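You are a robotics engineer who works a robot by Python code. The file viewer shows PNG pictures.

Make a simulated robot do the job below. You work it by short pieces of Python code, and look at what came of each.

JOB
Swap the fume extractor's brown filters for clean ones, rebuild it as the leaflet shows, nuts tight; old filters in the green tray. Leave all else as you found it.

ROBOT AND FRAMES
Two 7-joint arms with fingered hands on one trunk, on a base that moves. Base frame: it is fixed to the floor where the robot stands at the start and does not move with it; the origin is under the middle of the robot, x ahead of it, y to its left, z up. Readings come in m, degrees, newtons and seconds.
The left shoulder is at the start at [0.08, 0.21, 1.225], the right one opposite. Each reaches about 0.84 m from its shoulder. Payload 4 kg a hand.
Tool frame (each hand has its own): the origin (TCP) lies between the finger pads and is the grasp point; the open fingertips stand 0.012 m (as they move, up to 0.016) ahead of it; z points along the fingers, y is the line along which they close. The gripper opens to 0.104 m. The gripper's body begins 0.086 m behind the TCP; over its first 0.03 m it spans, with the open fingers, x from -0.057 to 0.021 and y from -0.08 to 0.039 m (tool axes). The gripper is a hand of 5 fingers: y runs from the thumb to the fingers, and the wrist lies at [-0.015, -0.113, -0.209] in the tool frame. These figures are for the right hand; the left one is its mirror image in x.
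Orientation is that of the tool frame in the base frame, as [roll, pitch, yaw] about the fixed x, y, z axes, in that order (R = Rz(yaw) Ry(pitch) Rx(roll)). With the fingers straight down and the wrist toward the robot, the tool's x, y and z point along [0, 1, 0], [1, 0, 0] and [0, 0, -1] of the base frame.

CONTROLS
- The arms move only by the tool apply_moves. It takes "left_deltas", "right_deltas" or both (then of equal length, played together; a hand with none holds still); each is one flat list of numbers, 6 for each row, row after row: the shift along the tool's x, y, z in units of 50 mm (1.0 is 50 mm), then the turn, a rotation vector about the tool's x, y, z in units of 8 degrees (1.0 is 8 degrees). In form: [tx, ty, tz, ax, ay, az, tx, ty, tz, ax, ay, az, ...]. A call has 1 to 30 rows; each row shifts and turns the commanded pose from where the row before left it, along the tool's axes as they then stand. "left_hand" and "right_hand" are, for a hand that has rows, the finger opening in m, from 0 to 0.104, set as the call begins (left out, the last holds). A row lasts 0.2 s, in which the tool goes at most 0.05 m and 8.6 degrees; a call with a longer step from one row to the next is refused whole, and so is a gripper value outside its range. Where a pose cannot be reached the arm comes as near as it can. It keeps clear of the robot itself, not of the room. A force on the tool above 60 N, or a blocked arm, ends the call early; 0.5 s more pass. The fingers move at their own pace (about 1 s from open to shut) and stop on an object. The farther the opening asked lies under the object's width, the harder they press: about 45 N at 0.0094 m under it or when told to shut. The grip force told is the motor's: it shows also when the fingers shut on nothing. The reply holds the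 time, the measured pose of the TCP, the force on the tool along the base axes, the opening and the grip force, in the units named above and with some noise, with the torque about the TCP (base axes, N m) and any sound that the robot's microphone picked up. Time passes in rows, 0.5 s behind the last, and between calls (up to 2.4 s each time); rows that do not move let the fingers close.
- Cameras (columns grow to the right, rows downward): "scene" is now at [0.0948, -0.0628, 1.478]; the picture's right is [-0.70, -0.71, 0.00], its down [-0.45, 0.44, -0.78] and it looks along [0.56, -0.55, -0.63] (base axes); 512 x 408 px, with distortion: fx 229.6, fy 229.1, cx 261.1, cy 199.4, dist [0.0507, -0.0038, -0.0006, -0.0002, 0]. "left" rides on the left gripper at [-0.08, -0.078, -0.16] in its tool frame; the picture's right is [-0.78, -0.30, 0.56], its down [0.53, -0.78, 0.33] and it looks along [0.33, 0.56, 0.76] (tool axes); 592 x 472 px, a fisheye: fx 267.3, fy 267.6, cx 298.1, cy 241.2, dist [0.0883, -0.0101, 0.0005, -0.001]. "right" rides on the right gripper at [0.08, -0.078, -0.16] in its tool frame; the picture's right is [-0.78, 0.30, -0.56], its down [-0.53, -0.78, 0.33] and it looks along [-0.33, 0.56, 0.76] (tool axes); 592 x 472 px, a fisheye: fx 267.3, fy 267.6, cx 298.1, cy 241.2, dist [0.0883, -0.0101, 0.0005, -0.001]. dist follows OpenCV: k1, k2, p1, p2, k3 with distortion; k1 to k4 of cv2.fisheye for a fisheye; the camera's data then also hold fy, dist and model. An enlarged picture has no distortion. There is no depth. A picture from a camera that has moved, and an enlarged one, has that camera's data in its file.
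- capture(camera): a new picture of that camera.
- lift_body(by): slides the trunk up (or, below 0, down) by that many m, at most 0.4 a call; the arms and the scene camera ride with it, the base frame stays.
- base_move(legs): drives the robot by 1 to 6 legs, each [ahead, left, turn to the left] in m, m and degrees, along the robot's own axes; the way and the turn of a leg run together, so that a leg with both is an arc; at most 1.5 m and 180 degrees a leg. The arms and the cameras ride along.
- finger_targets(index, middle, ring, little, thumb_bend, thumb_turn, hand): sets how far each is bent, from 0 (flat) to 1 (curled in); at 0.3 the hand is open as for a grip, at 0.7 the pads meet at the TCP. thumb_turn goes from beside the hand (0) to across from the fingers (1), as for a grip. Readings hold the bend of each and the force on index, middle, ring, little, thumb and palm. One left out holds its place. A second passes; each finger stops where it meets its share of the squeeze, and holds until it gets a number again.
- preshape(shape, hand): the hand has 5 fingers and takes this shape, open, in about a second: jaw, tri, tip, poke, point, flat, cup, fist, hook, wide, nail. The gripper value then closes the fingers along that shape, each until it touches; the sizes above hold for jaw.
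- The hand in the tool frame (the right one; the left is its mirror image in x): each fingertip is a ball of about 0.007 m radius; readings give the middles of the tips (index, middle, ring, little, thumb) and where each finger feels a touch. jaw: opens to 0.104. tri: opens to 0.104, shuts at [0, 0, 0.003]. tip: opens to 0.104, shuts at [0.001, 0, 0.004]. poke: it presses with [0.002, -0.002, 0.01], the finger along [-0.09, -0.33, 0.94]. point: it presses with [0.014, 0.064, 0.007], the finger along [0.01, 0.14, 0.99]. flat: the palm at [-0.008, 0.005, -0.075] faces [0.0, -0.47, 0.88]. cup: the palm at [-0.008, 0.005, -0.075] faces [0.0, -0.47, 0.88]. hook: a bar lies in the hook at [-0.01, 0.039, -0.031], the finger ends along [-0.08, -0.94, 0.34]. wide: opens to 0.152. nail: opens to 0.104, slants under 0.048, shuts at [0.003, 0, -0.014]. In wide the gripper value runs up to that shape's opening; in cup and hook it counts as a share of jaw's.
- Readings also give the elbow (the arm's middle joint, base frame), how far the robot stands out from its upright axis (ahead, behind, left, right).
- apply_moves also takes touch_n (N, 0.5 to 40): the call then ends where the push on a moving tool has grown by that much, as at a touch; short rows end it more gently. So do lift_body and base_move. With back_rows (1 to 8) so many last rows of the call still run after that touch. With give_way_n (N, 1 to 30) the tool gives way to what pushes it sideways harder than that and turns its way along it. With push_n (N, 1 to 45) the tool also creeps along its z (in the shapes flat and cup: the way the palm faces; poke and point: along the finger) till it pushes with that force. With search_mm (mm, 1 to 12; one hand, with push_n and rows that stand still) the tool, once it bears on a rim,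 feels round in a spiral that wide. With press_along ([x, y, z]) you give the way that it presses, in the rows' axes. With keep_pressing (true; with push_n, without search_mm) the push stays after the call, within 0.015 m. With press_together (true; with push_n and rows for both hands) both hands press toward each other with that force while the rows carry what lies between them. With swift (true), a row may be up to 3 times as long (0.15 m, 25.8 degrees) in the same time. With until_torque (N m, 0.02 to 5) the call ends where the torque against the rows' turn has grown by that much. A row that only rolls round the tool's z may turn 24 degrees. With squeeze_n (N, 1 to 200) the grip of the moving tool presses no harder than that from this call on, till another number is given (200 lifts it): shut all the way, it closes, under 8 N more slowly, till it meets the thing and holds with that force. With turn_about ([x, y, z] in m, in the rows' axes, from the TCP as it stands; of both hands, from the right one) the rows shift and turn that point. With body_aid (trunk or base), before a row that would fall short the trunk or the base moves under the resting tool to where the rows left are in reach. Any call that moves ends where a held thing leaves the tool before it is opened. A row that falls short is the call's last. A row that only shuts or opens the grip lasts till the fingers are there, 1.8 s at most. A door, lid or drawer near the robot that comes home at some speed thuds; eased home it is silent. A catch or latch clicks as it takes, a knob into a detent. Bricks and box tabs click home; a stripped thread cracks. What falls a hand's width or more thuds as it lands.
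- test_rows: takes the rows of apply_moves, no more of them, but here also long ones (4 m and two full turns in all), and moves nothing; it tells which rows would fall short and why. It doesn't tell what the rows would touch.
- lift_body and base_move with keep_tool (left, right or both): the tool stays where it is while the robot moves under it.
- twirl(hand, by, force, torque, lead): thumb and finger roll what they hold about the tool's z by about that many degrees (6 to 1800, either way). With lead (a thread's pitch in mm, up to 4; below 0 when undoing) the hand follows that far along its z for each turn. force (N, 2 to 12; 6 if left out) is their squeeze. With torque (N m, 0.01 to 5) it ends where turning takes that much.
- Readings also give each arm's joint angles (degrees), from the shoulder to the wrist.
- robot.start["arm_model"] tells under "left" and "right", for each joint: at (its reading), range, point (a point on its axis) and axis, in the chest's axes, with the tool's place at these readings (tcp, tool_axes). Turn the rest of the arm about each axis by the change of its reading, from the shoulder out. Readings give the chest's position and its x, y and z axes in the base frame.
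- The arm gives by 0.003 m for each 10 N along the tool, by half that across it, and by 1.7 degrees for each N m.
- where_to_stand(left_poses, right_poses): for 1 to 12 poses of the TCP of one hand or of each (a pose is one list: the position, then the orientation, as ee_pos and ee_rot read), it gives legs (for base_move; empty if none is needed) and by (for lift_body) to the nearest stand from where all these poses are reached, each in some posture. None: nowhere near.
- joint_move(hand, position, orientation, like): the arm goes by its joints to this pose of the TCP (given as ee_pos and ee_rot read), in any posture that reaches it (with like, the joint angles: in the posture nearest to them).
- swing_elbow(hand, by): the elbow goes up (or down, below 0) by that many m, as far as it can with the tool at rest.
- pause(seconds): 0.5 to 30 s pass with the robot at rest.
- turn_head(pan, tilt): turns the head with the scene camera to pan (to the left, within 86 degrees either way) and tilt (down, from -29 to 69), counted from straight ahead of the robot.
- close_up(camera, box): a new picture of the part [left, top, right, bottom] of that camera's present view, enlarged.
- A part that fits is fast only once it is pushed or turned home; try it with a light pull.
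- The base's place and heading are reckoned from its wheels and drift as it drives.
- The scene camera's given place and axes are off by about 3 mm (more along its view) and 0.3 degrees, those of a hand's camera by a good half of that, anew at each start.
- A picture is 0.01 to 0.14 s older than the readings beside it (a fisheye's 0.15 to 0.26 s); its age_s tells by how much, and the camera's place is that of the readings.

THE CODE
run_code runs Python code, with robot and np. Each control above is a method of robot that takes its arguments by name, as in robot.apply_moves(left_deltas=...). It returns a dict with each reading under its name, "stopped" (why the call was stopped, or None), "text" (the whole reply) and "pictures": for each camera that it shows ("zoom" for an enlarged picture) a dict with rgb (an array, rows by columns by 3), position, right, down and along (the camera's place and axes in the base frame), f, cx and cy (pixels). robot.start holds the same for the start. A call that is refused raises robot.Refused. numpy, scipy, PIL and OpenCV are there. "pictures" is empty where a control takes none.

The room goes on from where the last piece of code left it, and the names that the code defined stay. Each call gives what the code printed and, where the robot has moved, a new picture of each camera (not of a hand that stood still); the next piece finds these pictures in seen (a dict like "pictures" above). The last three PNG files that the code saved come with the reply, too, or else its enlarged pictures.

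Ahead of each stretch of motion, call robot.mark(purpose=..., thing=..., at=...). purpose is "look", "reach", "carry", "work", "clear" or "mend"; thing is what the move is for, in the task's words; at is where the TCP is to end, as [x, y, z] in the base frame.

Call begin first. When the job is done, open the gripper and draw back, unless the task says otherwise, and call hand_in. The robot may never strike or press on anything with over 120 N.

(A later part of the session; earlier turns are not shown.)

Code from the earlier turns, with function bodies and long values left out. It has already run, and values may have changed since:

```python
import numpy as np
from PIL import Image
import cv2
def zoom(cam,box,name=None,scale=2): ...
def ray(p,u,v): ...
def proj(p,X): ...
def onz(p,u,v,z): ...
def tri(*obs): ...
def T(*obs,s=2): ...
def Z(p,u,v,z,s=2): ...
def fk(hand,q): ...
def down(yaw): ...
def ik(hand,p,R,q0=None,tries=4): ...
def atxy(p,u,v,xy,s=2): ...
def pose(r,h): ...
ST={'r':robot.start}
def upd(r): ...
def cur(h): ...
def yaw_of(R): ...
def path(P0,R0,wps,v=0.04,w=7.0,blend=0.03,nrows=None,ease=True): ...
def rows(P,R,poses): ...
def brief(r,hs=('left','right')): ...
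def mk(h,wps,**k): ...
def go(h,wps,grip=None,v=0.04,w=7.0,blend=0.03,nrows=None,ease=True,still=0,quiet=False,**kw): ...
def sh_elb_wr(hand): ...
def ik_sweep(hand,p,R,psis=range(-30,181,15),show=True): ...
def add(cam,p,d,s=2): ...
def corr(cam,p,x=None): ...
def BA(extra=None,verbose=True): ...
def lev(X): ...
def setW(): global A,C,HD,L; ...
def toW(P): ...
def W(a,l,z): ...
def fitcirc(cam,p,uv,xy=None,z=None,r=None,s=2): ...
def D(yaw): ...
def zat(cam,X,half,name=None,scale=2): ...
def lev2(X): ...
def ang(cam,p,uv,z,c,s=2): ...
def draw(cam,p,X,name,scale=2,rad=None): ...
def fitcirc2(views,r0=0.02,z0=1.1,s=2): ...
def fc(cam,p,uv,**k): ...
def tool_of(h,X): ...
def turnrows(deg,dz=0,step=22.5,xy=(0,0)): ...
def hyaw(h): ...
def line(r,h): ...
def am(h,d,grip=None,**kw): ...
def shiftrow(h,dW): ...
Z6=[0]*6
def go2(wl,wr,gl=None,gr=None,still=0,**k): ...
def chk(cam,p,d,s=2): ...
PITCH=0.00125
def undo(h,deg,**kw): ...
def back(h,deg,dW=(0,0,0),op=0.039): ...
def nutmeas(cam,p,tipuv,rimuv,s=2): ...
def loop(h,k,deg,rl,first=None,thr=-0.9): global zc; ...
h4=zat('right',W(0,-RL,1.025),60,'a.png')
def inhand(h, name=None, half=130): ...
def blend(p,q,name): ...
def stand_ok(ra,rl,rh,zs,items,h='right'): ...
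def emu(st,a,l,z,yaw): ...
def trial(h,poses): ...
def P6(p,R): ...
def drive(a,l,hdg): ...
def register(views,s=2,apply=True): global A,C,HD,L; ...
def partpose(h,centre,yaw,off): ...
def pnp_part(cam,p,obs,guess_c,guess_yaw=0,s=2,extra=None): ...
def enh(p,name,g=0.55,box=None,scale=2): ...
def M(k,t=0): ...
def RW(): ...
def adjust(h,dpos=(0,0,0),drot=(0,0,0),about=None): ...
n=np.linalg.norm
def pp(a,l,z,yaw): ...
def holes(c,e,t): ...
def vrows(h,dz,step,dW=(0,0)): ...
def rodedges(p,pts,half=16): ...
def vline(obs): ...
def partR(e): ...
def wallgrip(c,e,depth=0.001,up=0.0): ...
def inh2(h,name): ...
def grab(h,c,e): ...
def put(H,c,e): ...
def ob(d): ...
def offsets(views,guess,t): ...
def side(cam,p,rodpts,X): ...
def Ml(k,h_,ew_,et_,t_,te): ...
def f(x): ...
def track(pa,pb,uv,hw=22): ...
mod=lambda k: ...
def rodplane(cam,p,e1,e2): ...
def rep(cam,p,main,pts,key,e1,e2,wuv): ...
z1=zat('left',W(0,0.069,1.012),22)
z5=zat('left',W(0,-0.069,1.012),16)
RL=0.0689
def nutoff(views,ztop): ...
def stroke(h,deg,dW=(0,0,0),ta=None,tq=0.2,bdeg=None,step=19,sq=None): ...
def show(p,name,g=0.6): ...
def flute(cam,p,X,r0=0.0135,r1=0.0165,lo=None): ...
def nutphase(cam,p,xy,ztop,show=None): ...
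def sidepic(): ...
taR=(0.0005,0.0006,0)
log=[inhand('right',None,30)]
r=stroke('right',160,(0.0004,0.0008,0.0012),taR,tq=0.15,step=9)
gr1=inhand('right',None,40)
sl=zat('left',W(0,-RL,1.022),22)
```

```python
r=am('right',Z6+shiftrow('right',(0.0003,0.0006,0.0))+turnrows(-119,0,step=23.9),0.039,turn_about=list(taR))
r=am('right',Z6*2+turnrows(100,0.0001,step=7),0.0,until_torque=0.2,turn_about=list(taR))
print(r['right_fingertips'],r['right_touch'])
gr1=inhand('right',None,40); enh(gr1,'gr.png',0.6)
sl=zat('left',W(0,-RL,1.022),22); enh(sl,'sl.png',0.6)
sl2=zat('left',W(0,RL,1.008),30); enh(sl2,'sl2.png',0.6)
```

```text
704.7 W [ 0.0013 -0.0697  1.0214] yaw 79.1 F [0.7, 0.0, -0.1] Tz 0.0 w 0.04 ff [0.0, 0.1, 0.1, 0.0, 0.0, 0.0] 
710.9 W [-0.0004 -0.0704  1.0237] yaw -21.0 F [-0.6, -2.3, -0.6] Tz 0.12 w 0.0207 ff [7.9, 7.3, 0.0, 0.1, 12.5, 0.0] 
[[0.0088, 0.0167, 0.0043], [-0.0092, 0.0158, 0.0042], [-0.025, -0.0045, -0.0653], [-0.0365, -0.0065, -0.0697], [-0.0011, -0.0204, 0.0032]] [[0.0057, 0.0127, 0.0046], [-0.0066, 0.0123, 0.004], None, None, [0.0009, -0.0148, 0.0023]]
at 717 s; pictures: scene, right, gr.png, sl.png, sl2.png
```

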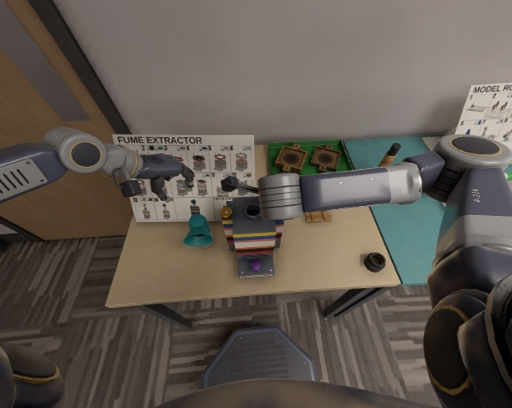

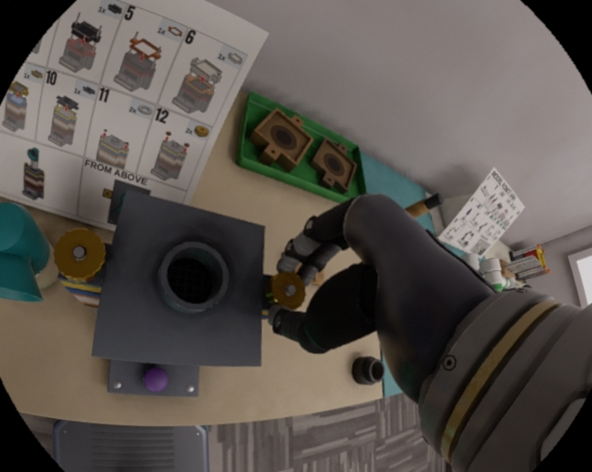

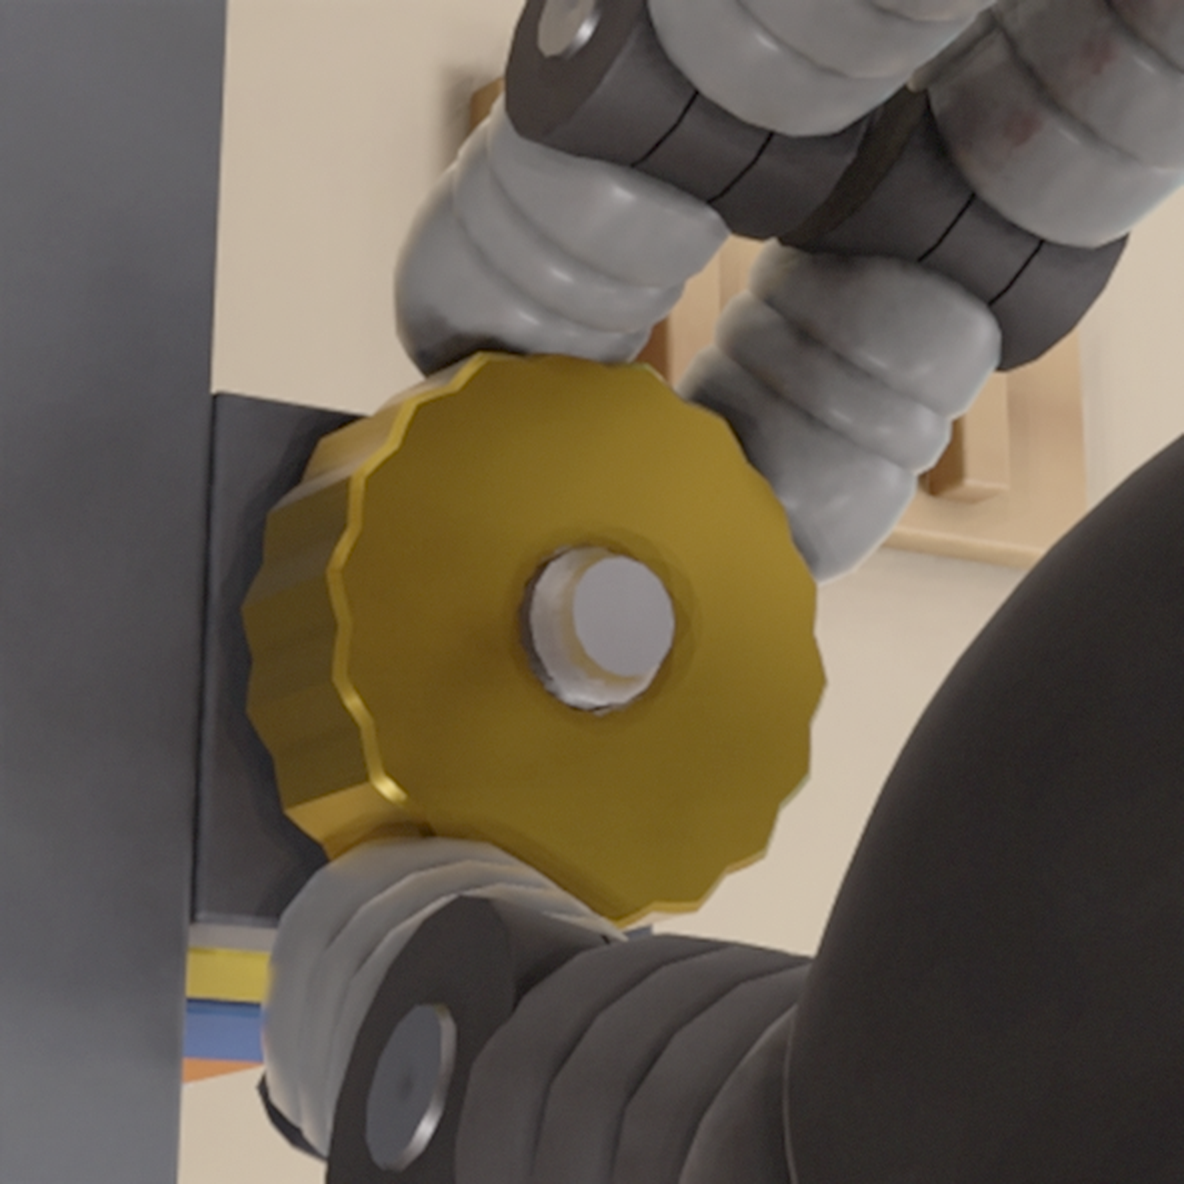

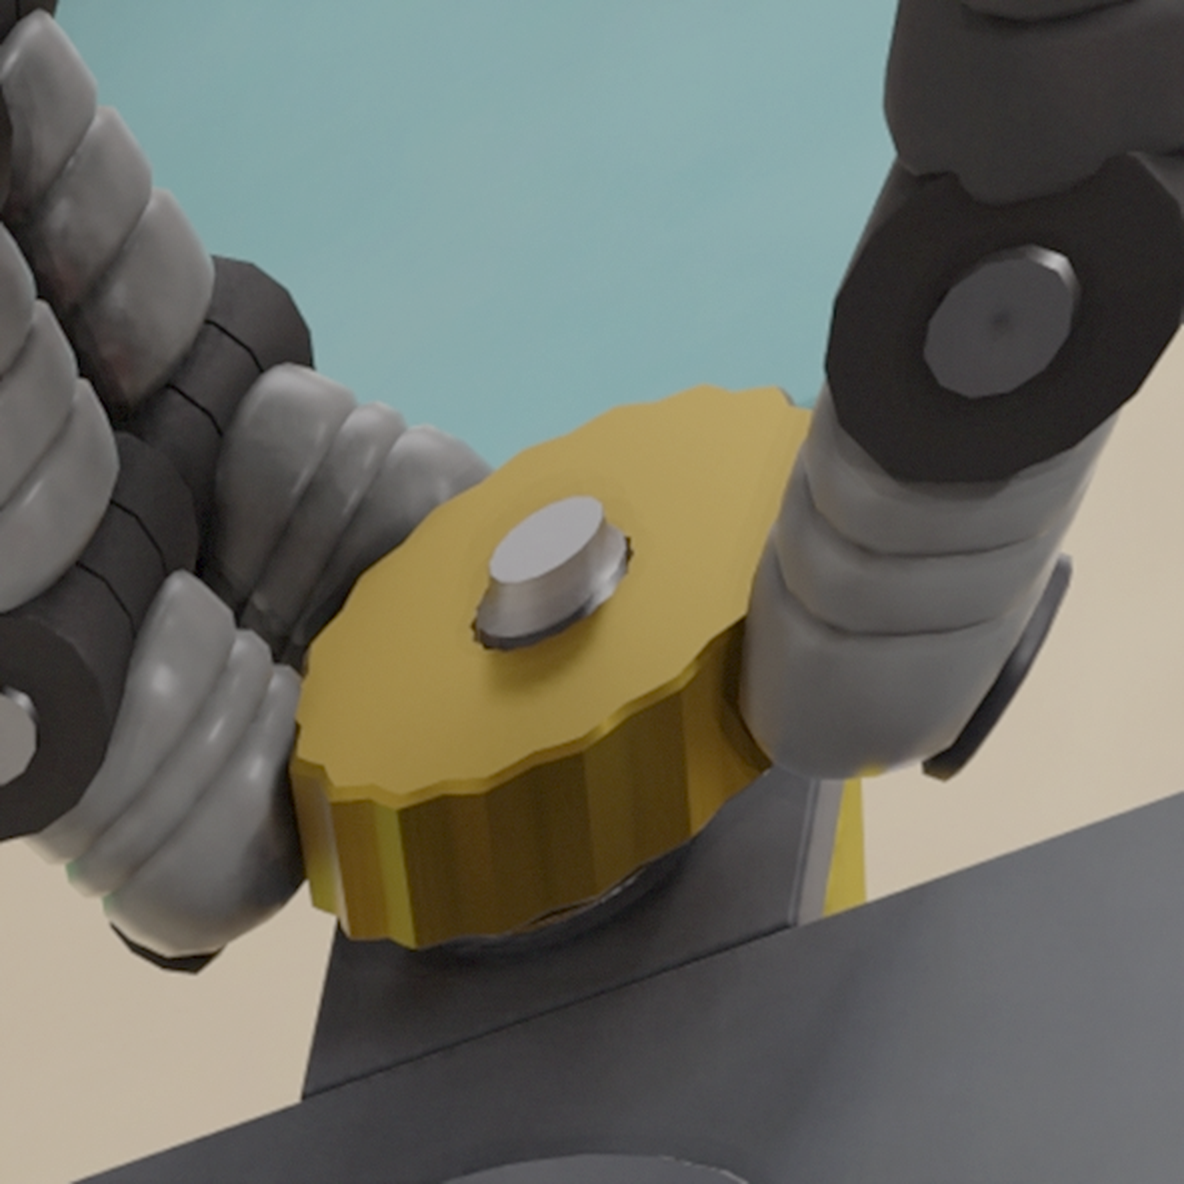

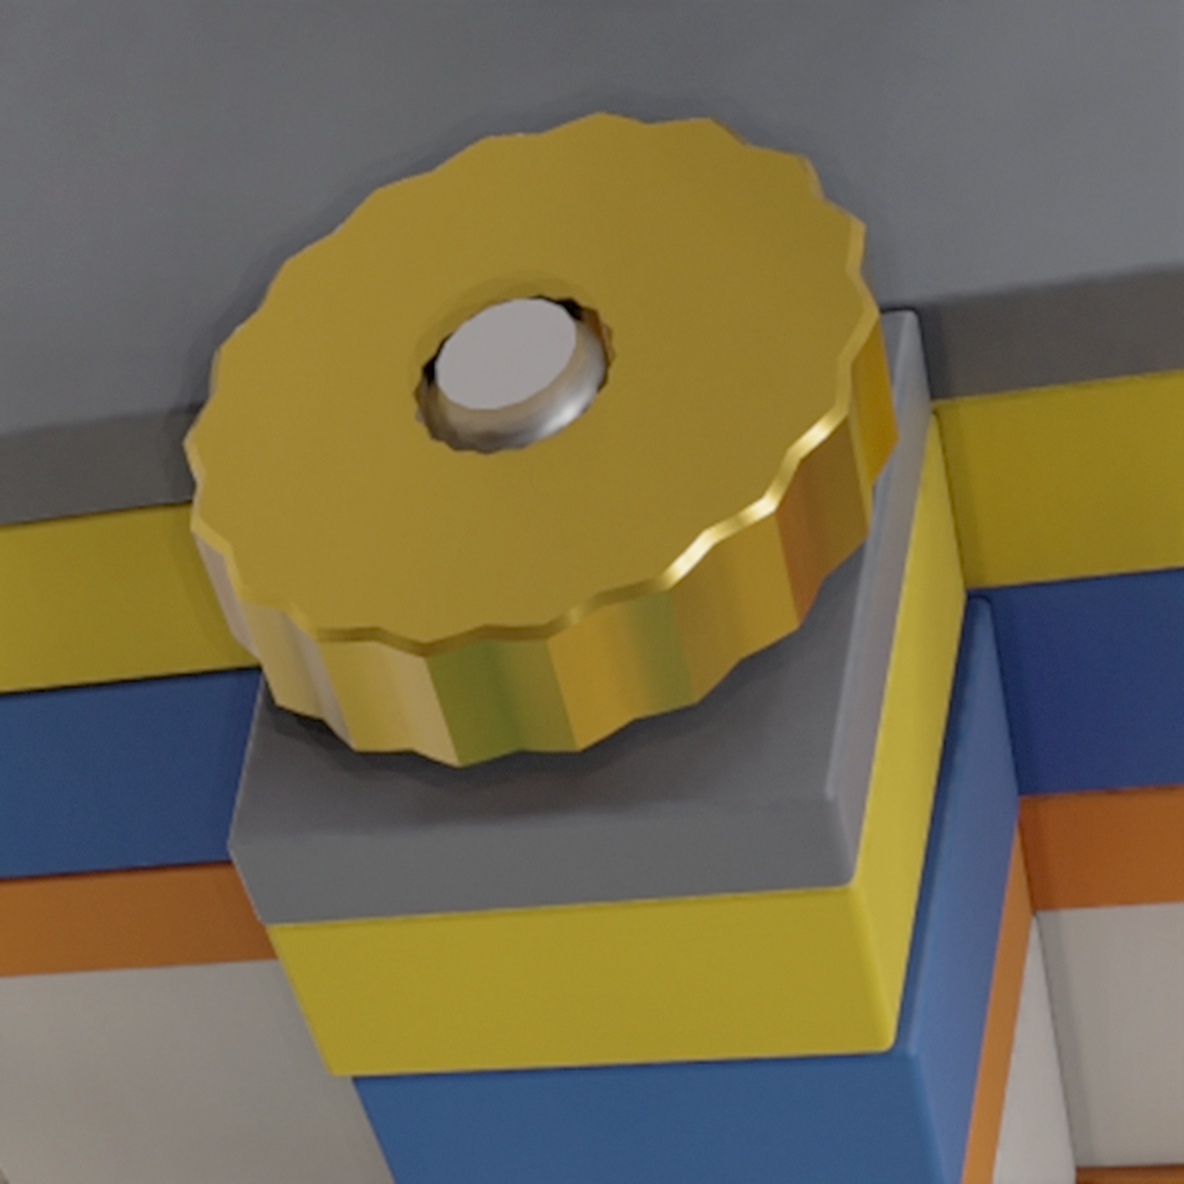

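```python
nutmeas('right',gr1,[(573,610),(586,570),(622,554),(658,572),(674,620),(660,662),(626,677),(588,656)],[(476,353),(405,404),(354,478),(333,570),(338,678),(376,778),(620,920),(699,908),(764,854),(808,775),(826,682),(815,590),(642,364)])
nutmeas('right',h4,[(589,540),(598,512),(621,501),(644,514),(652,542),(642,567),(619,576),(597,563)],[(595,374),(647,392),(691,423),(723,469),(745,522),(747,580),(733,636),(705,683),(661,714),(498,408),(463,453),(448,508),(449,570),(467,629),(541,379)])
nutmeas('left',sl2,[(436,375),(455,330),(505,301),(555,302),(577,333),(555,380),(505,407),(455,403)],[(600,112),(710,118),(805,158),(864,222),(879,318),(846,413),(772,510),(668,584),(548,636),(425,652),(317,638),(237,598),(192,525),(184,441),(220,350),(282,265),(376,190),(485,138)])
print([l for l in ST['r']['text'].split('\n') if 'allow' in l], ST['r']['right_joint angles'])
```

```text
tipW [ 0.0006 -0.0688  1.0259] protrusion mm 3.44 r 14.89 res 0.34
tipW [-0.0018 -0.075   1.0259] protrusion mm 3.1 r 14.91 res 0.25
tipW [-0.0006  0.0663  1.0259] protrusion mm 2.07 r 15.08 res 0.22
["right joints allow a turn about the tool's z of: [70.0, -80.0]"] [25.8, 78.6, -97.3, 116.6, 42.0, -103.0, 110.4]
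at 717 s; pictures: none, as the robot has not moved
```

```python
tipL=[(481,360),(520,383),(590,371),(636,325),(640,295),(600,267),(540,280),(497,315)]
tipR=[(497,318),(520,332),(590,305),(634,255),(632,230),(600,228),(545,255),(510,290)]
wLp=[(416,680),(440,742),(520,771),(660,750),(770,680),(818,580),(790,507),(720,477),(440,610)]
wRp=[(399,752),(420,790),(480,795),(600,745),(700,665),(750,580),(730,540),(690,532),(430,685)]
for p,tp,wp,ear,s in ((z1,tipL,wLp,[(931,830),(242,963),(330,494),(1003,328)],1),(z5,tipR,wRp,[(903,380),(309,660),(848,745),(244,1005)],-1)):
    t=fitcirc('left',p,tp,z=1.0265)[0]
    w=fitcirc('left',p,wp,xy=t[:2])
    # ear centre = crossing of diagonals, at the height where it lies on the rod's axis
    best=min(((n(np.mean([Z(corr('left',p),u,v,z) for u,v in ear],0)[:2]-t[:2]),z) for z in np.arange(1.0,1.015,0.00002)))
    print('washer top',round((w[0][2]-1.0265)*1000,2),'r',round(w[0][3]*1000,2),'res',round(w[1]*1000,2),'ear',round((best[1]-1.0265)*1000,2),'miss',round(best[0]*1000,2))
a=(255*(z1['rgb']/255.)**0.6).astype(np.uint8)[200:420,180:440]; b=(255*(z5['rgb']/255.)**0.6).astype(np.uint8)[220:440,160:420]
Image.fromarray(np.vstack([cv2.resize(x,None,fx=4,fy=4,interpolation=cv2.INTER_CUBIC) for x in (a,b)])).save('cmp.png')
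pa=zat('right',W(0,RL,1.012),30); enh(pa,'pa.png',0.5)
pb=zat('scene',W(0,RL,1.012),12); enh(pb,'pb.png',0.6)
```

```text
washer top -17.36 r 8.13 res 0.62 ear -18.96 miss 0.3
washer top -17.42 r 7.99 res 0.4 ear -18.94 miss 0.67
at 718 s; pictures: cmp.png, pa.png, pb.png
```

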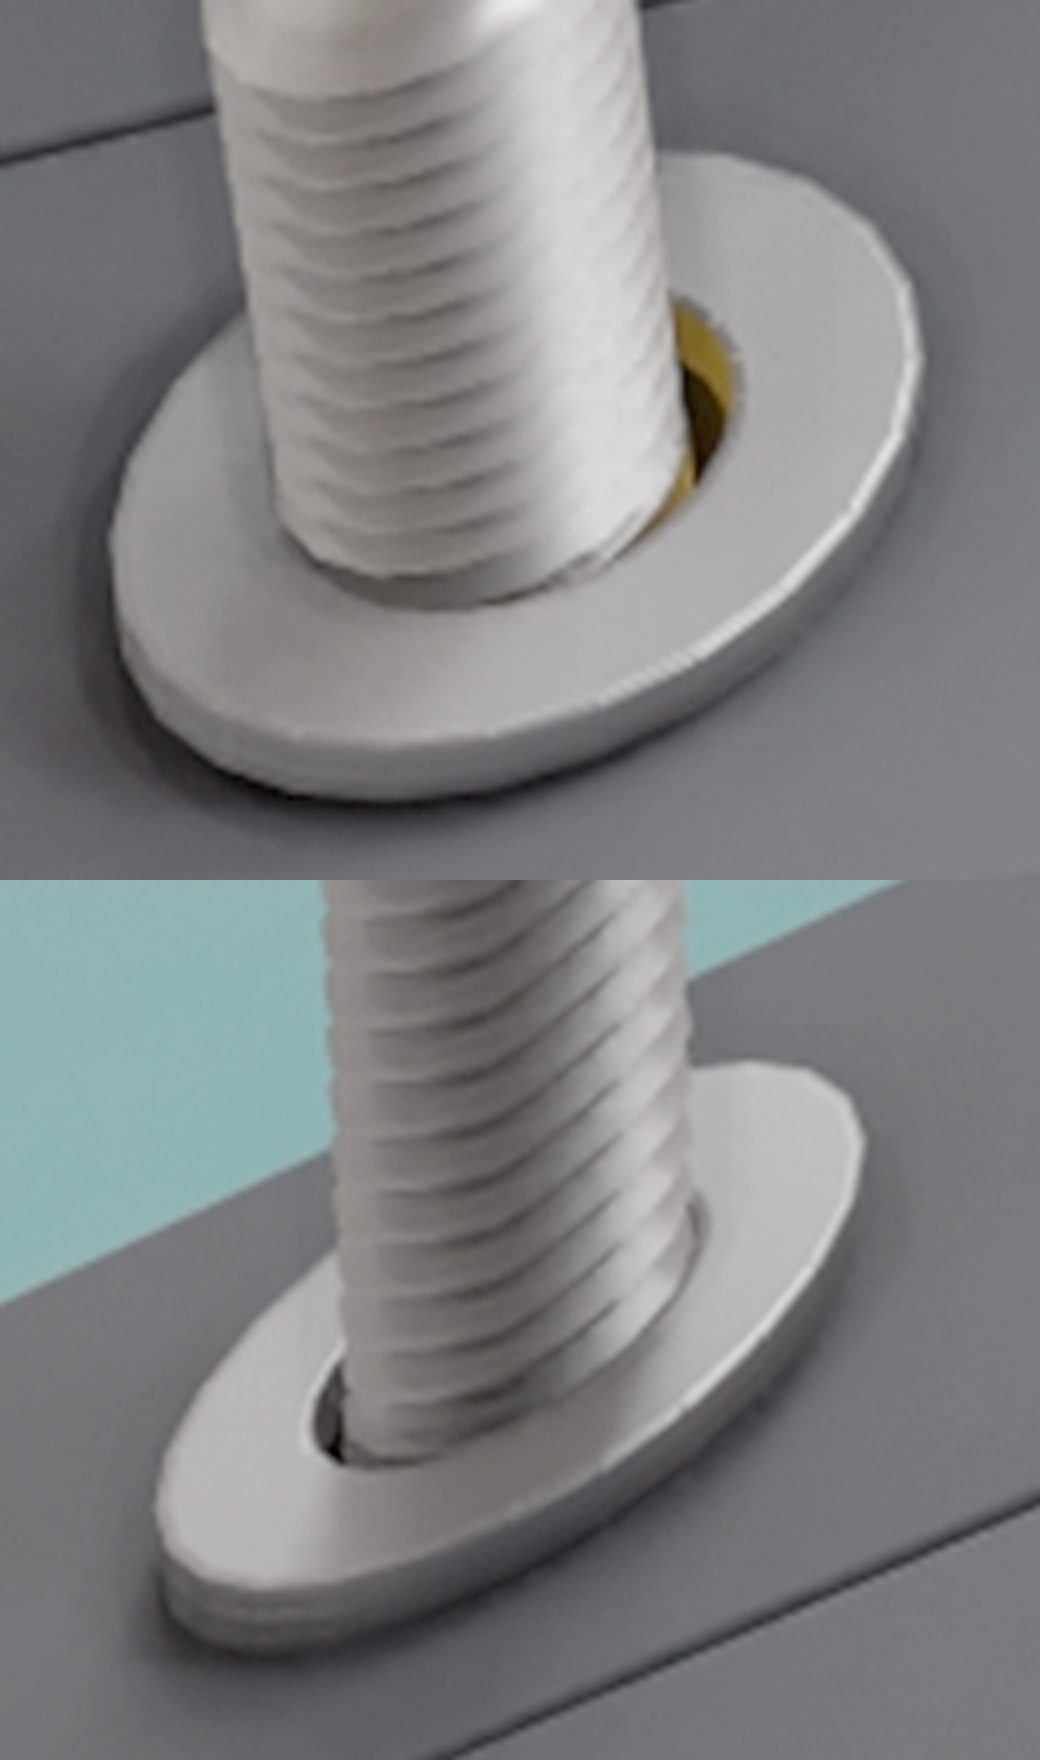

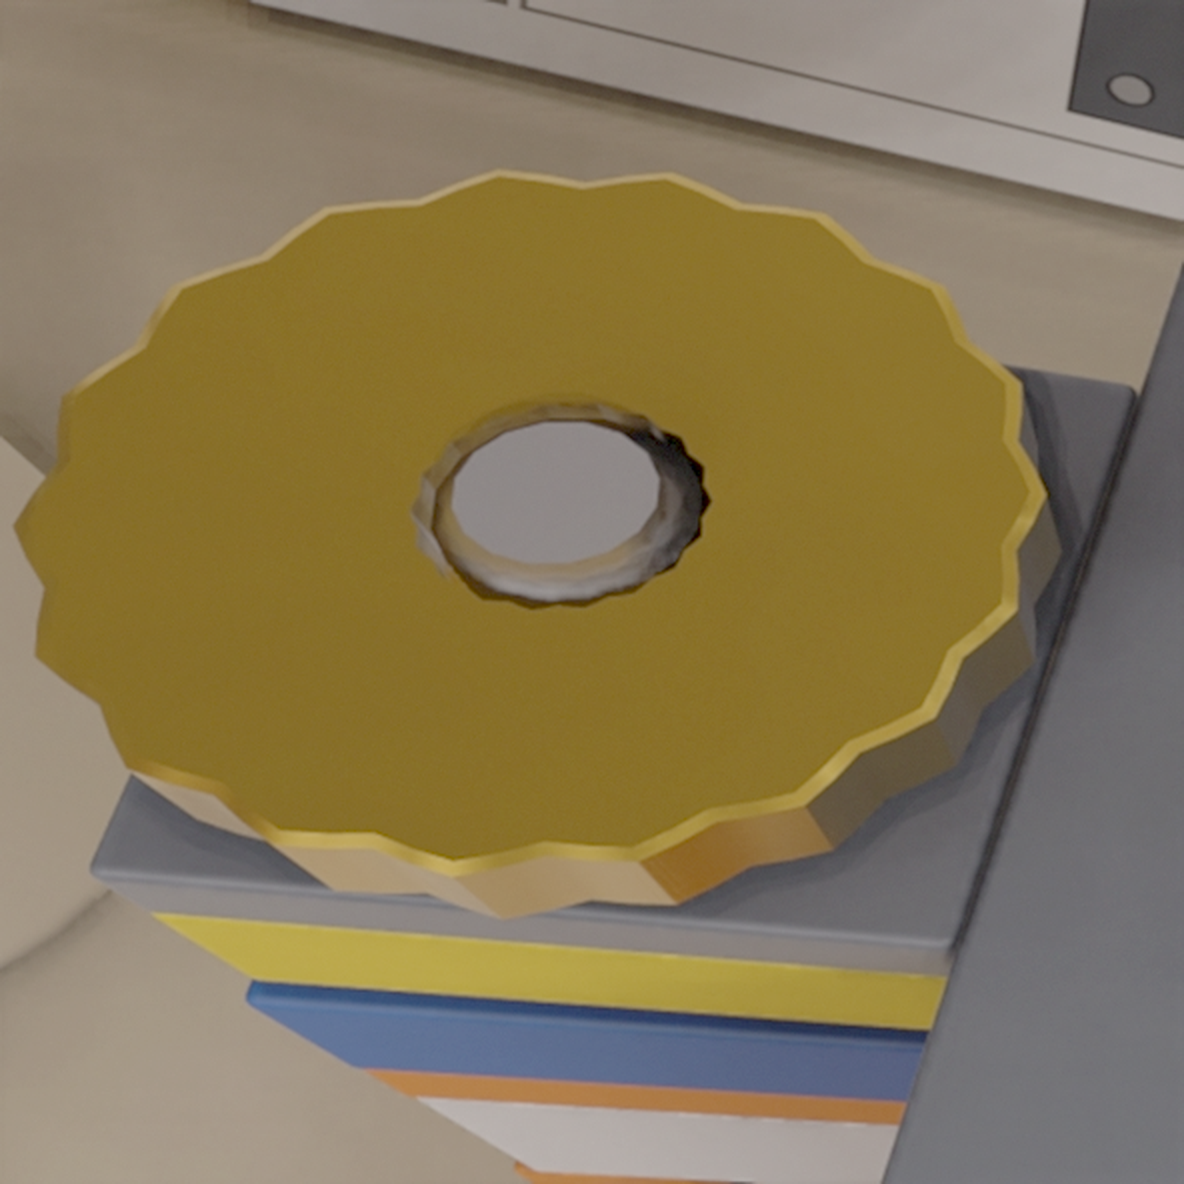

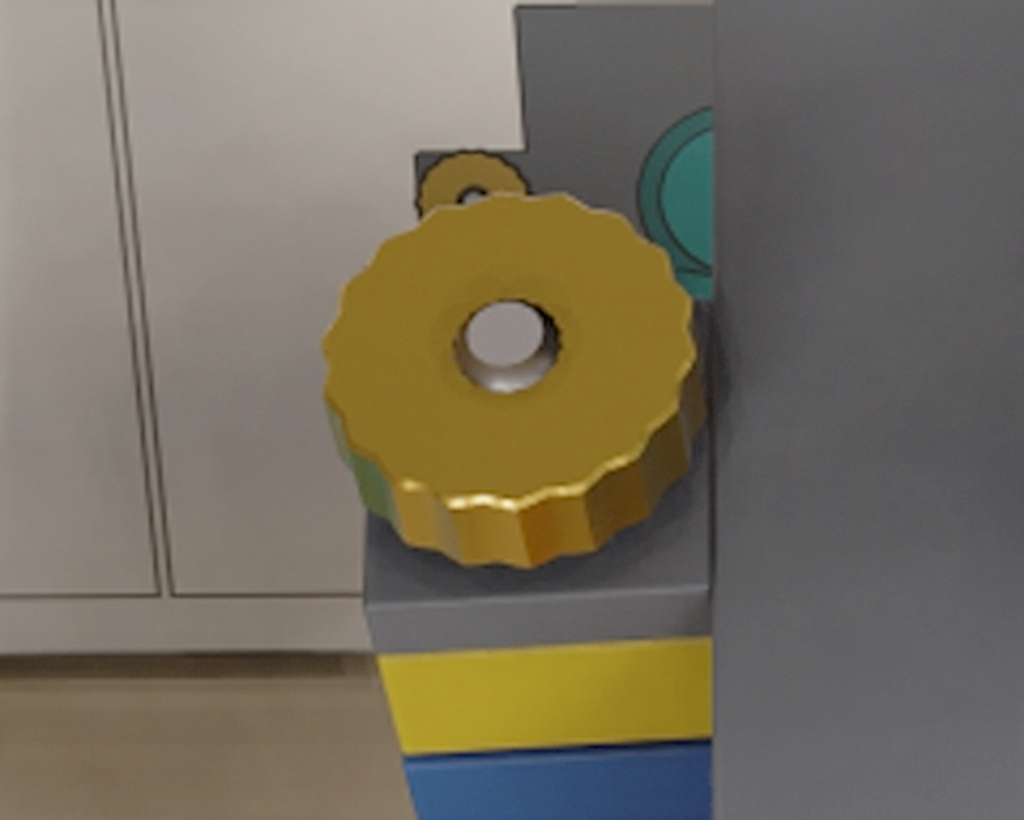

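```python
r=am('right',Z6+shiftrow('right',(0.0002,0.0005,0.0))+turnrows(-143,0,step=23.9),0.039,turn_about=list(taR))
r=am('right',Z6*2+turnrows(160,0.0004,step=8),0.0,until_torque=0.2,turn_about=list(taR))
print(r['right_fingertips'],r['right_touch'])
gr1=inhand('right',None,40); enh(gr1,'gr.png',0.6)
sl=zat('left',W(0,-RL,1.022),22); enh(sl,'sl.png',0.6)
```

```text
720.9 W [ 0.0016 -0.0693  1.024 ] yaw 122.2 F [-0.3, 0.0, 0.1] Tz -0.01 w 0.0393 ff [0.1, 0.0, 0.0, 0.0, 0.0, 0.0] 
729.0 W [ 0.0012 -0.0626  1.0245] yaw -12.5 F [1.6, 3.6, -0.8] Tz 0.21 w 0.0204 ff [4.8, 9.1, 0.0, 0.0, 11.4, 0.1] ['stopped in row 20 (right hand): the torque grew by the amount asked; the commanded pose is now the measured one']
[[0.0091, 0.0136, 0.0025], [-0.0081, 0.02, 0.0055], [-0.0251, -0.0058, -0.0657], [-0.0363, -0.0061, -0.0708], [-0.0023, -0.0177, 0.0029]] [[0.0045, 0.0104, 0.0031], [-0.0083, 0.0157, 0.005], None, None, [-0.0017, -0.0127, 0.0031]]
at 733 s; pictures: scene, right, gr.png, sl.png
```

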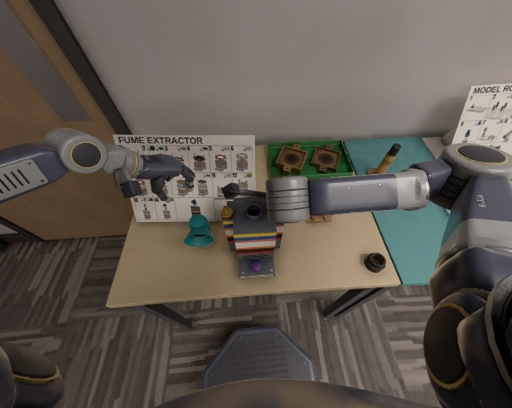

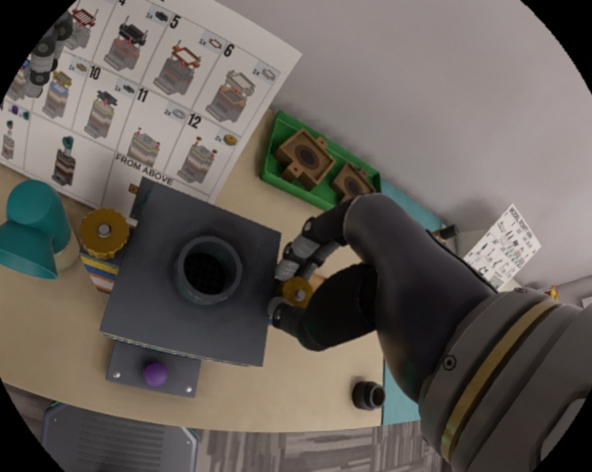

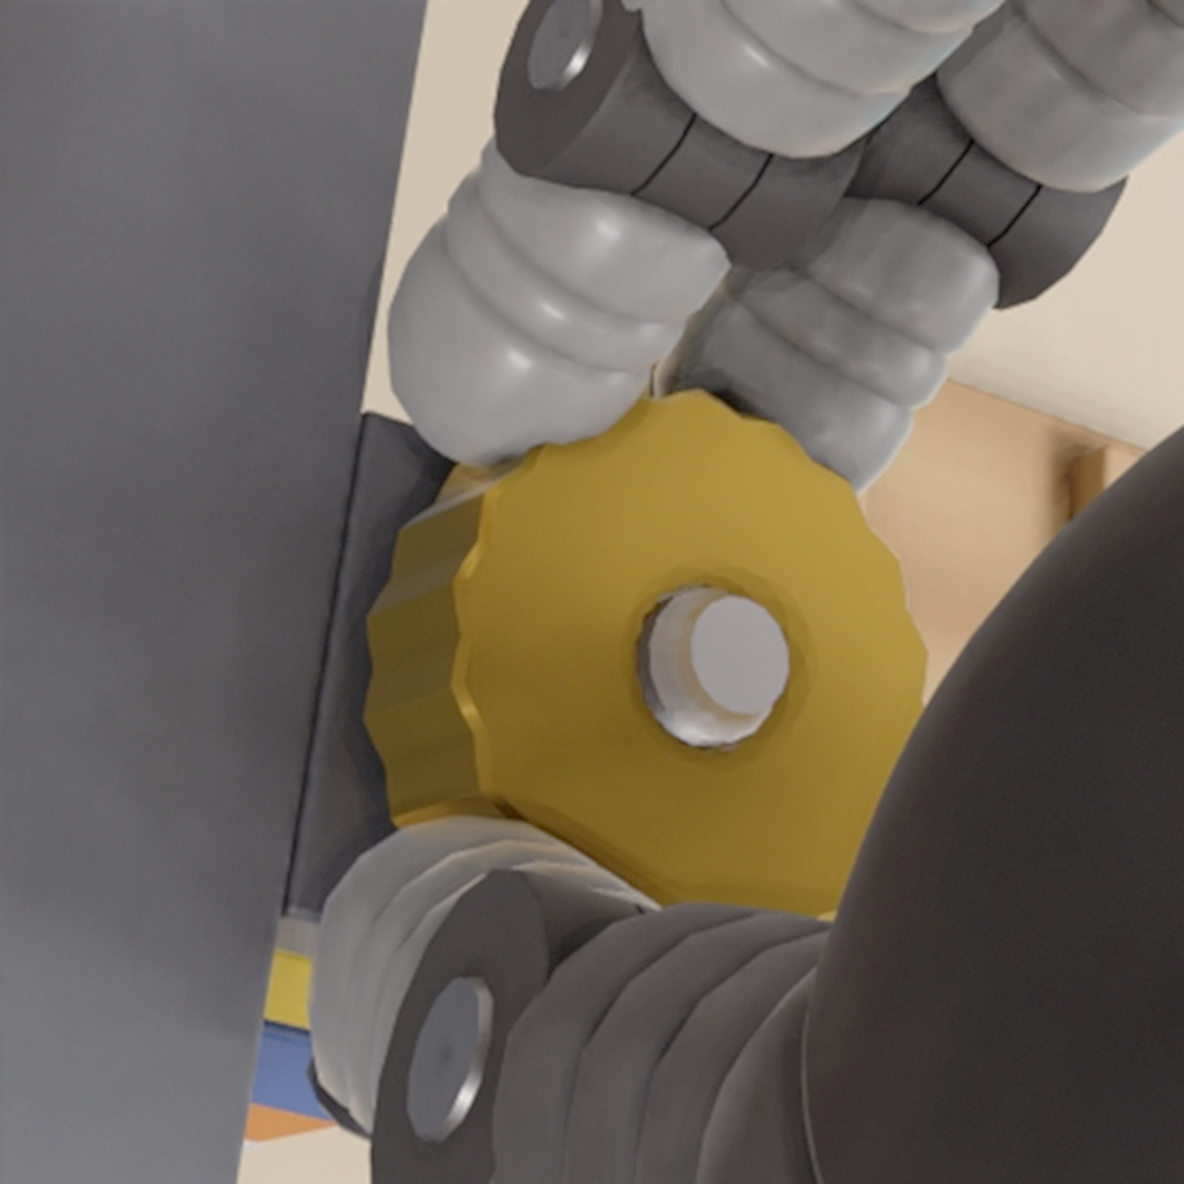

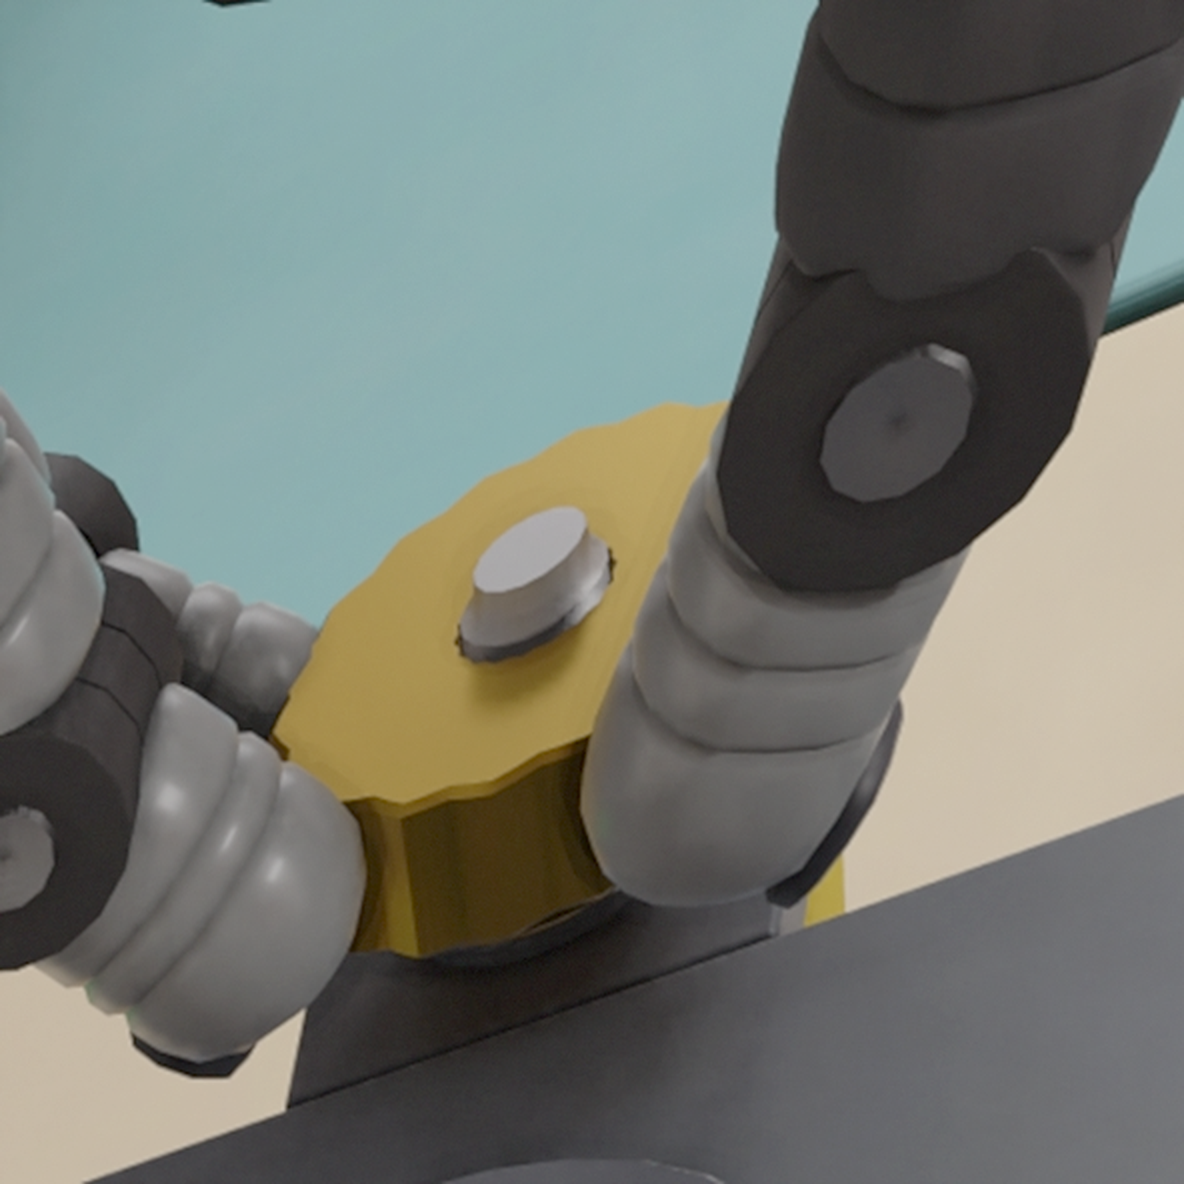

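```python
P,R=cur('right')
robot.mark(purpose='clear',thing='right brass nut',at=[float(x) for x in P+[0,0,0.04]])
am('right',Z6+shiftrow('right',(-0.0005,-0.004,0.001)),0.046)
P,R=cur('right')
AD=W(-0.085,-0.371,0.816)
wr=[(P+[0,0,0.035],R),(W(-0.03,-0.2,1.04),D(0)),(AD+[0,0,0.14],D(10)),(AD+[0,0,0.065],D(12))]
wl=[(W(0.03,0.14,1.055),D(-10)),(W(0.0,0.074,1.06),D(44)),(W(-0.0005,0.0682,1.045),D(46))]
robot.mark(purpose='reach',thing='left brass nut',at=[float(x) for x in W(0,RL,1.0225)])
r=go2(wl,wr,gl=0.042,gr=0.075,v=0.035,w=8,blend=0.03,still=1)
ga=zat('left',W(0,RL,1.025),40); enh(ga,'ga.png',0.6)
sn=zat('scene',W(0,-RL,1.02),12); enh(sn,'sn.png',0.6)
ad=zat('right',AD+[0,0,0.01],70); enh(ad,'ad.png',0.5)
```

```text
737.3 W [ 0.0012 -0.0703  1.0247] yaw -13.1 F [-0.3, -0.4, 0.2] Tz 0.0 w 0.0462 ff [0.0, 0.0, 0.1, 0.1, 0.0, 0.1] 
t 741.9 stopped: None
  left pos [ 0.5752 -0.5157  1.0447] ('W', array([0.0006, 0.0679, 1.0447])) rot [179.8, -0.1, 117.8] F [0.5, 0.2, -0.8] T [0.0, -0.02, 0.03] w 0.0414 g 0.1 ff [0.1, 0.1, 0.0, 0.0, 0.0, 0.1] q [7.5, 99.6, -106.5, 103.3, 71.7, -100.3, 139.8]
  right pos [ 0.3547 -0.905   0.8816] ('W', array([-0.0866, -0.3709,  0.8816])) rot [179.8, -0.3, 84.0] F [0.6, -0.1, 0.6] T [-0.03, 0.0, 0.0] w 0.0738 g 0.2 ff [0.0, 0.0, 0.0, 0.0, 0.1, 0.1] q [102.2, 85.5, -136.3, 107.6, 51.8, -11.6, 19.1]
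  note: left joints allow a turn about the tool's z of: [60.0, -50.0] | right joints allow a turn about the tool's z of: [0.0, -10.0]
at 742 s; pictures: scene, right, left, ga.png, sn.png, ad.png
```

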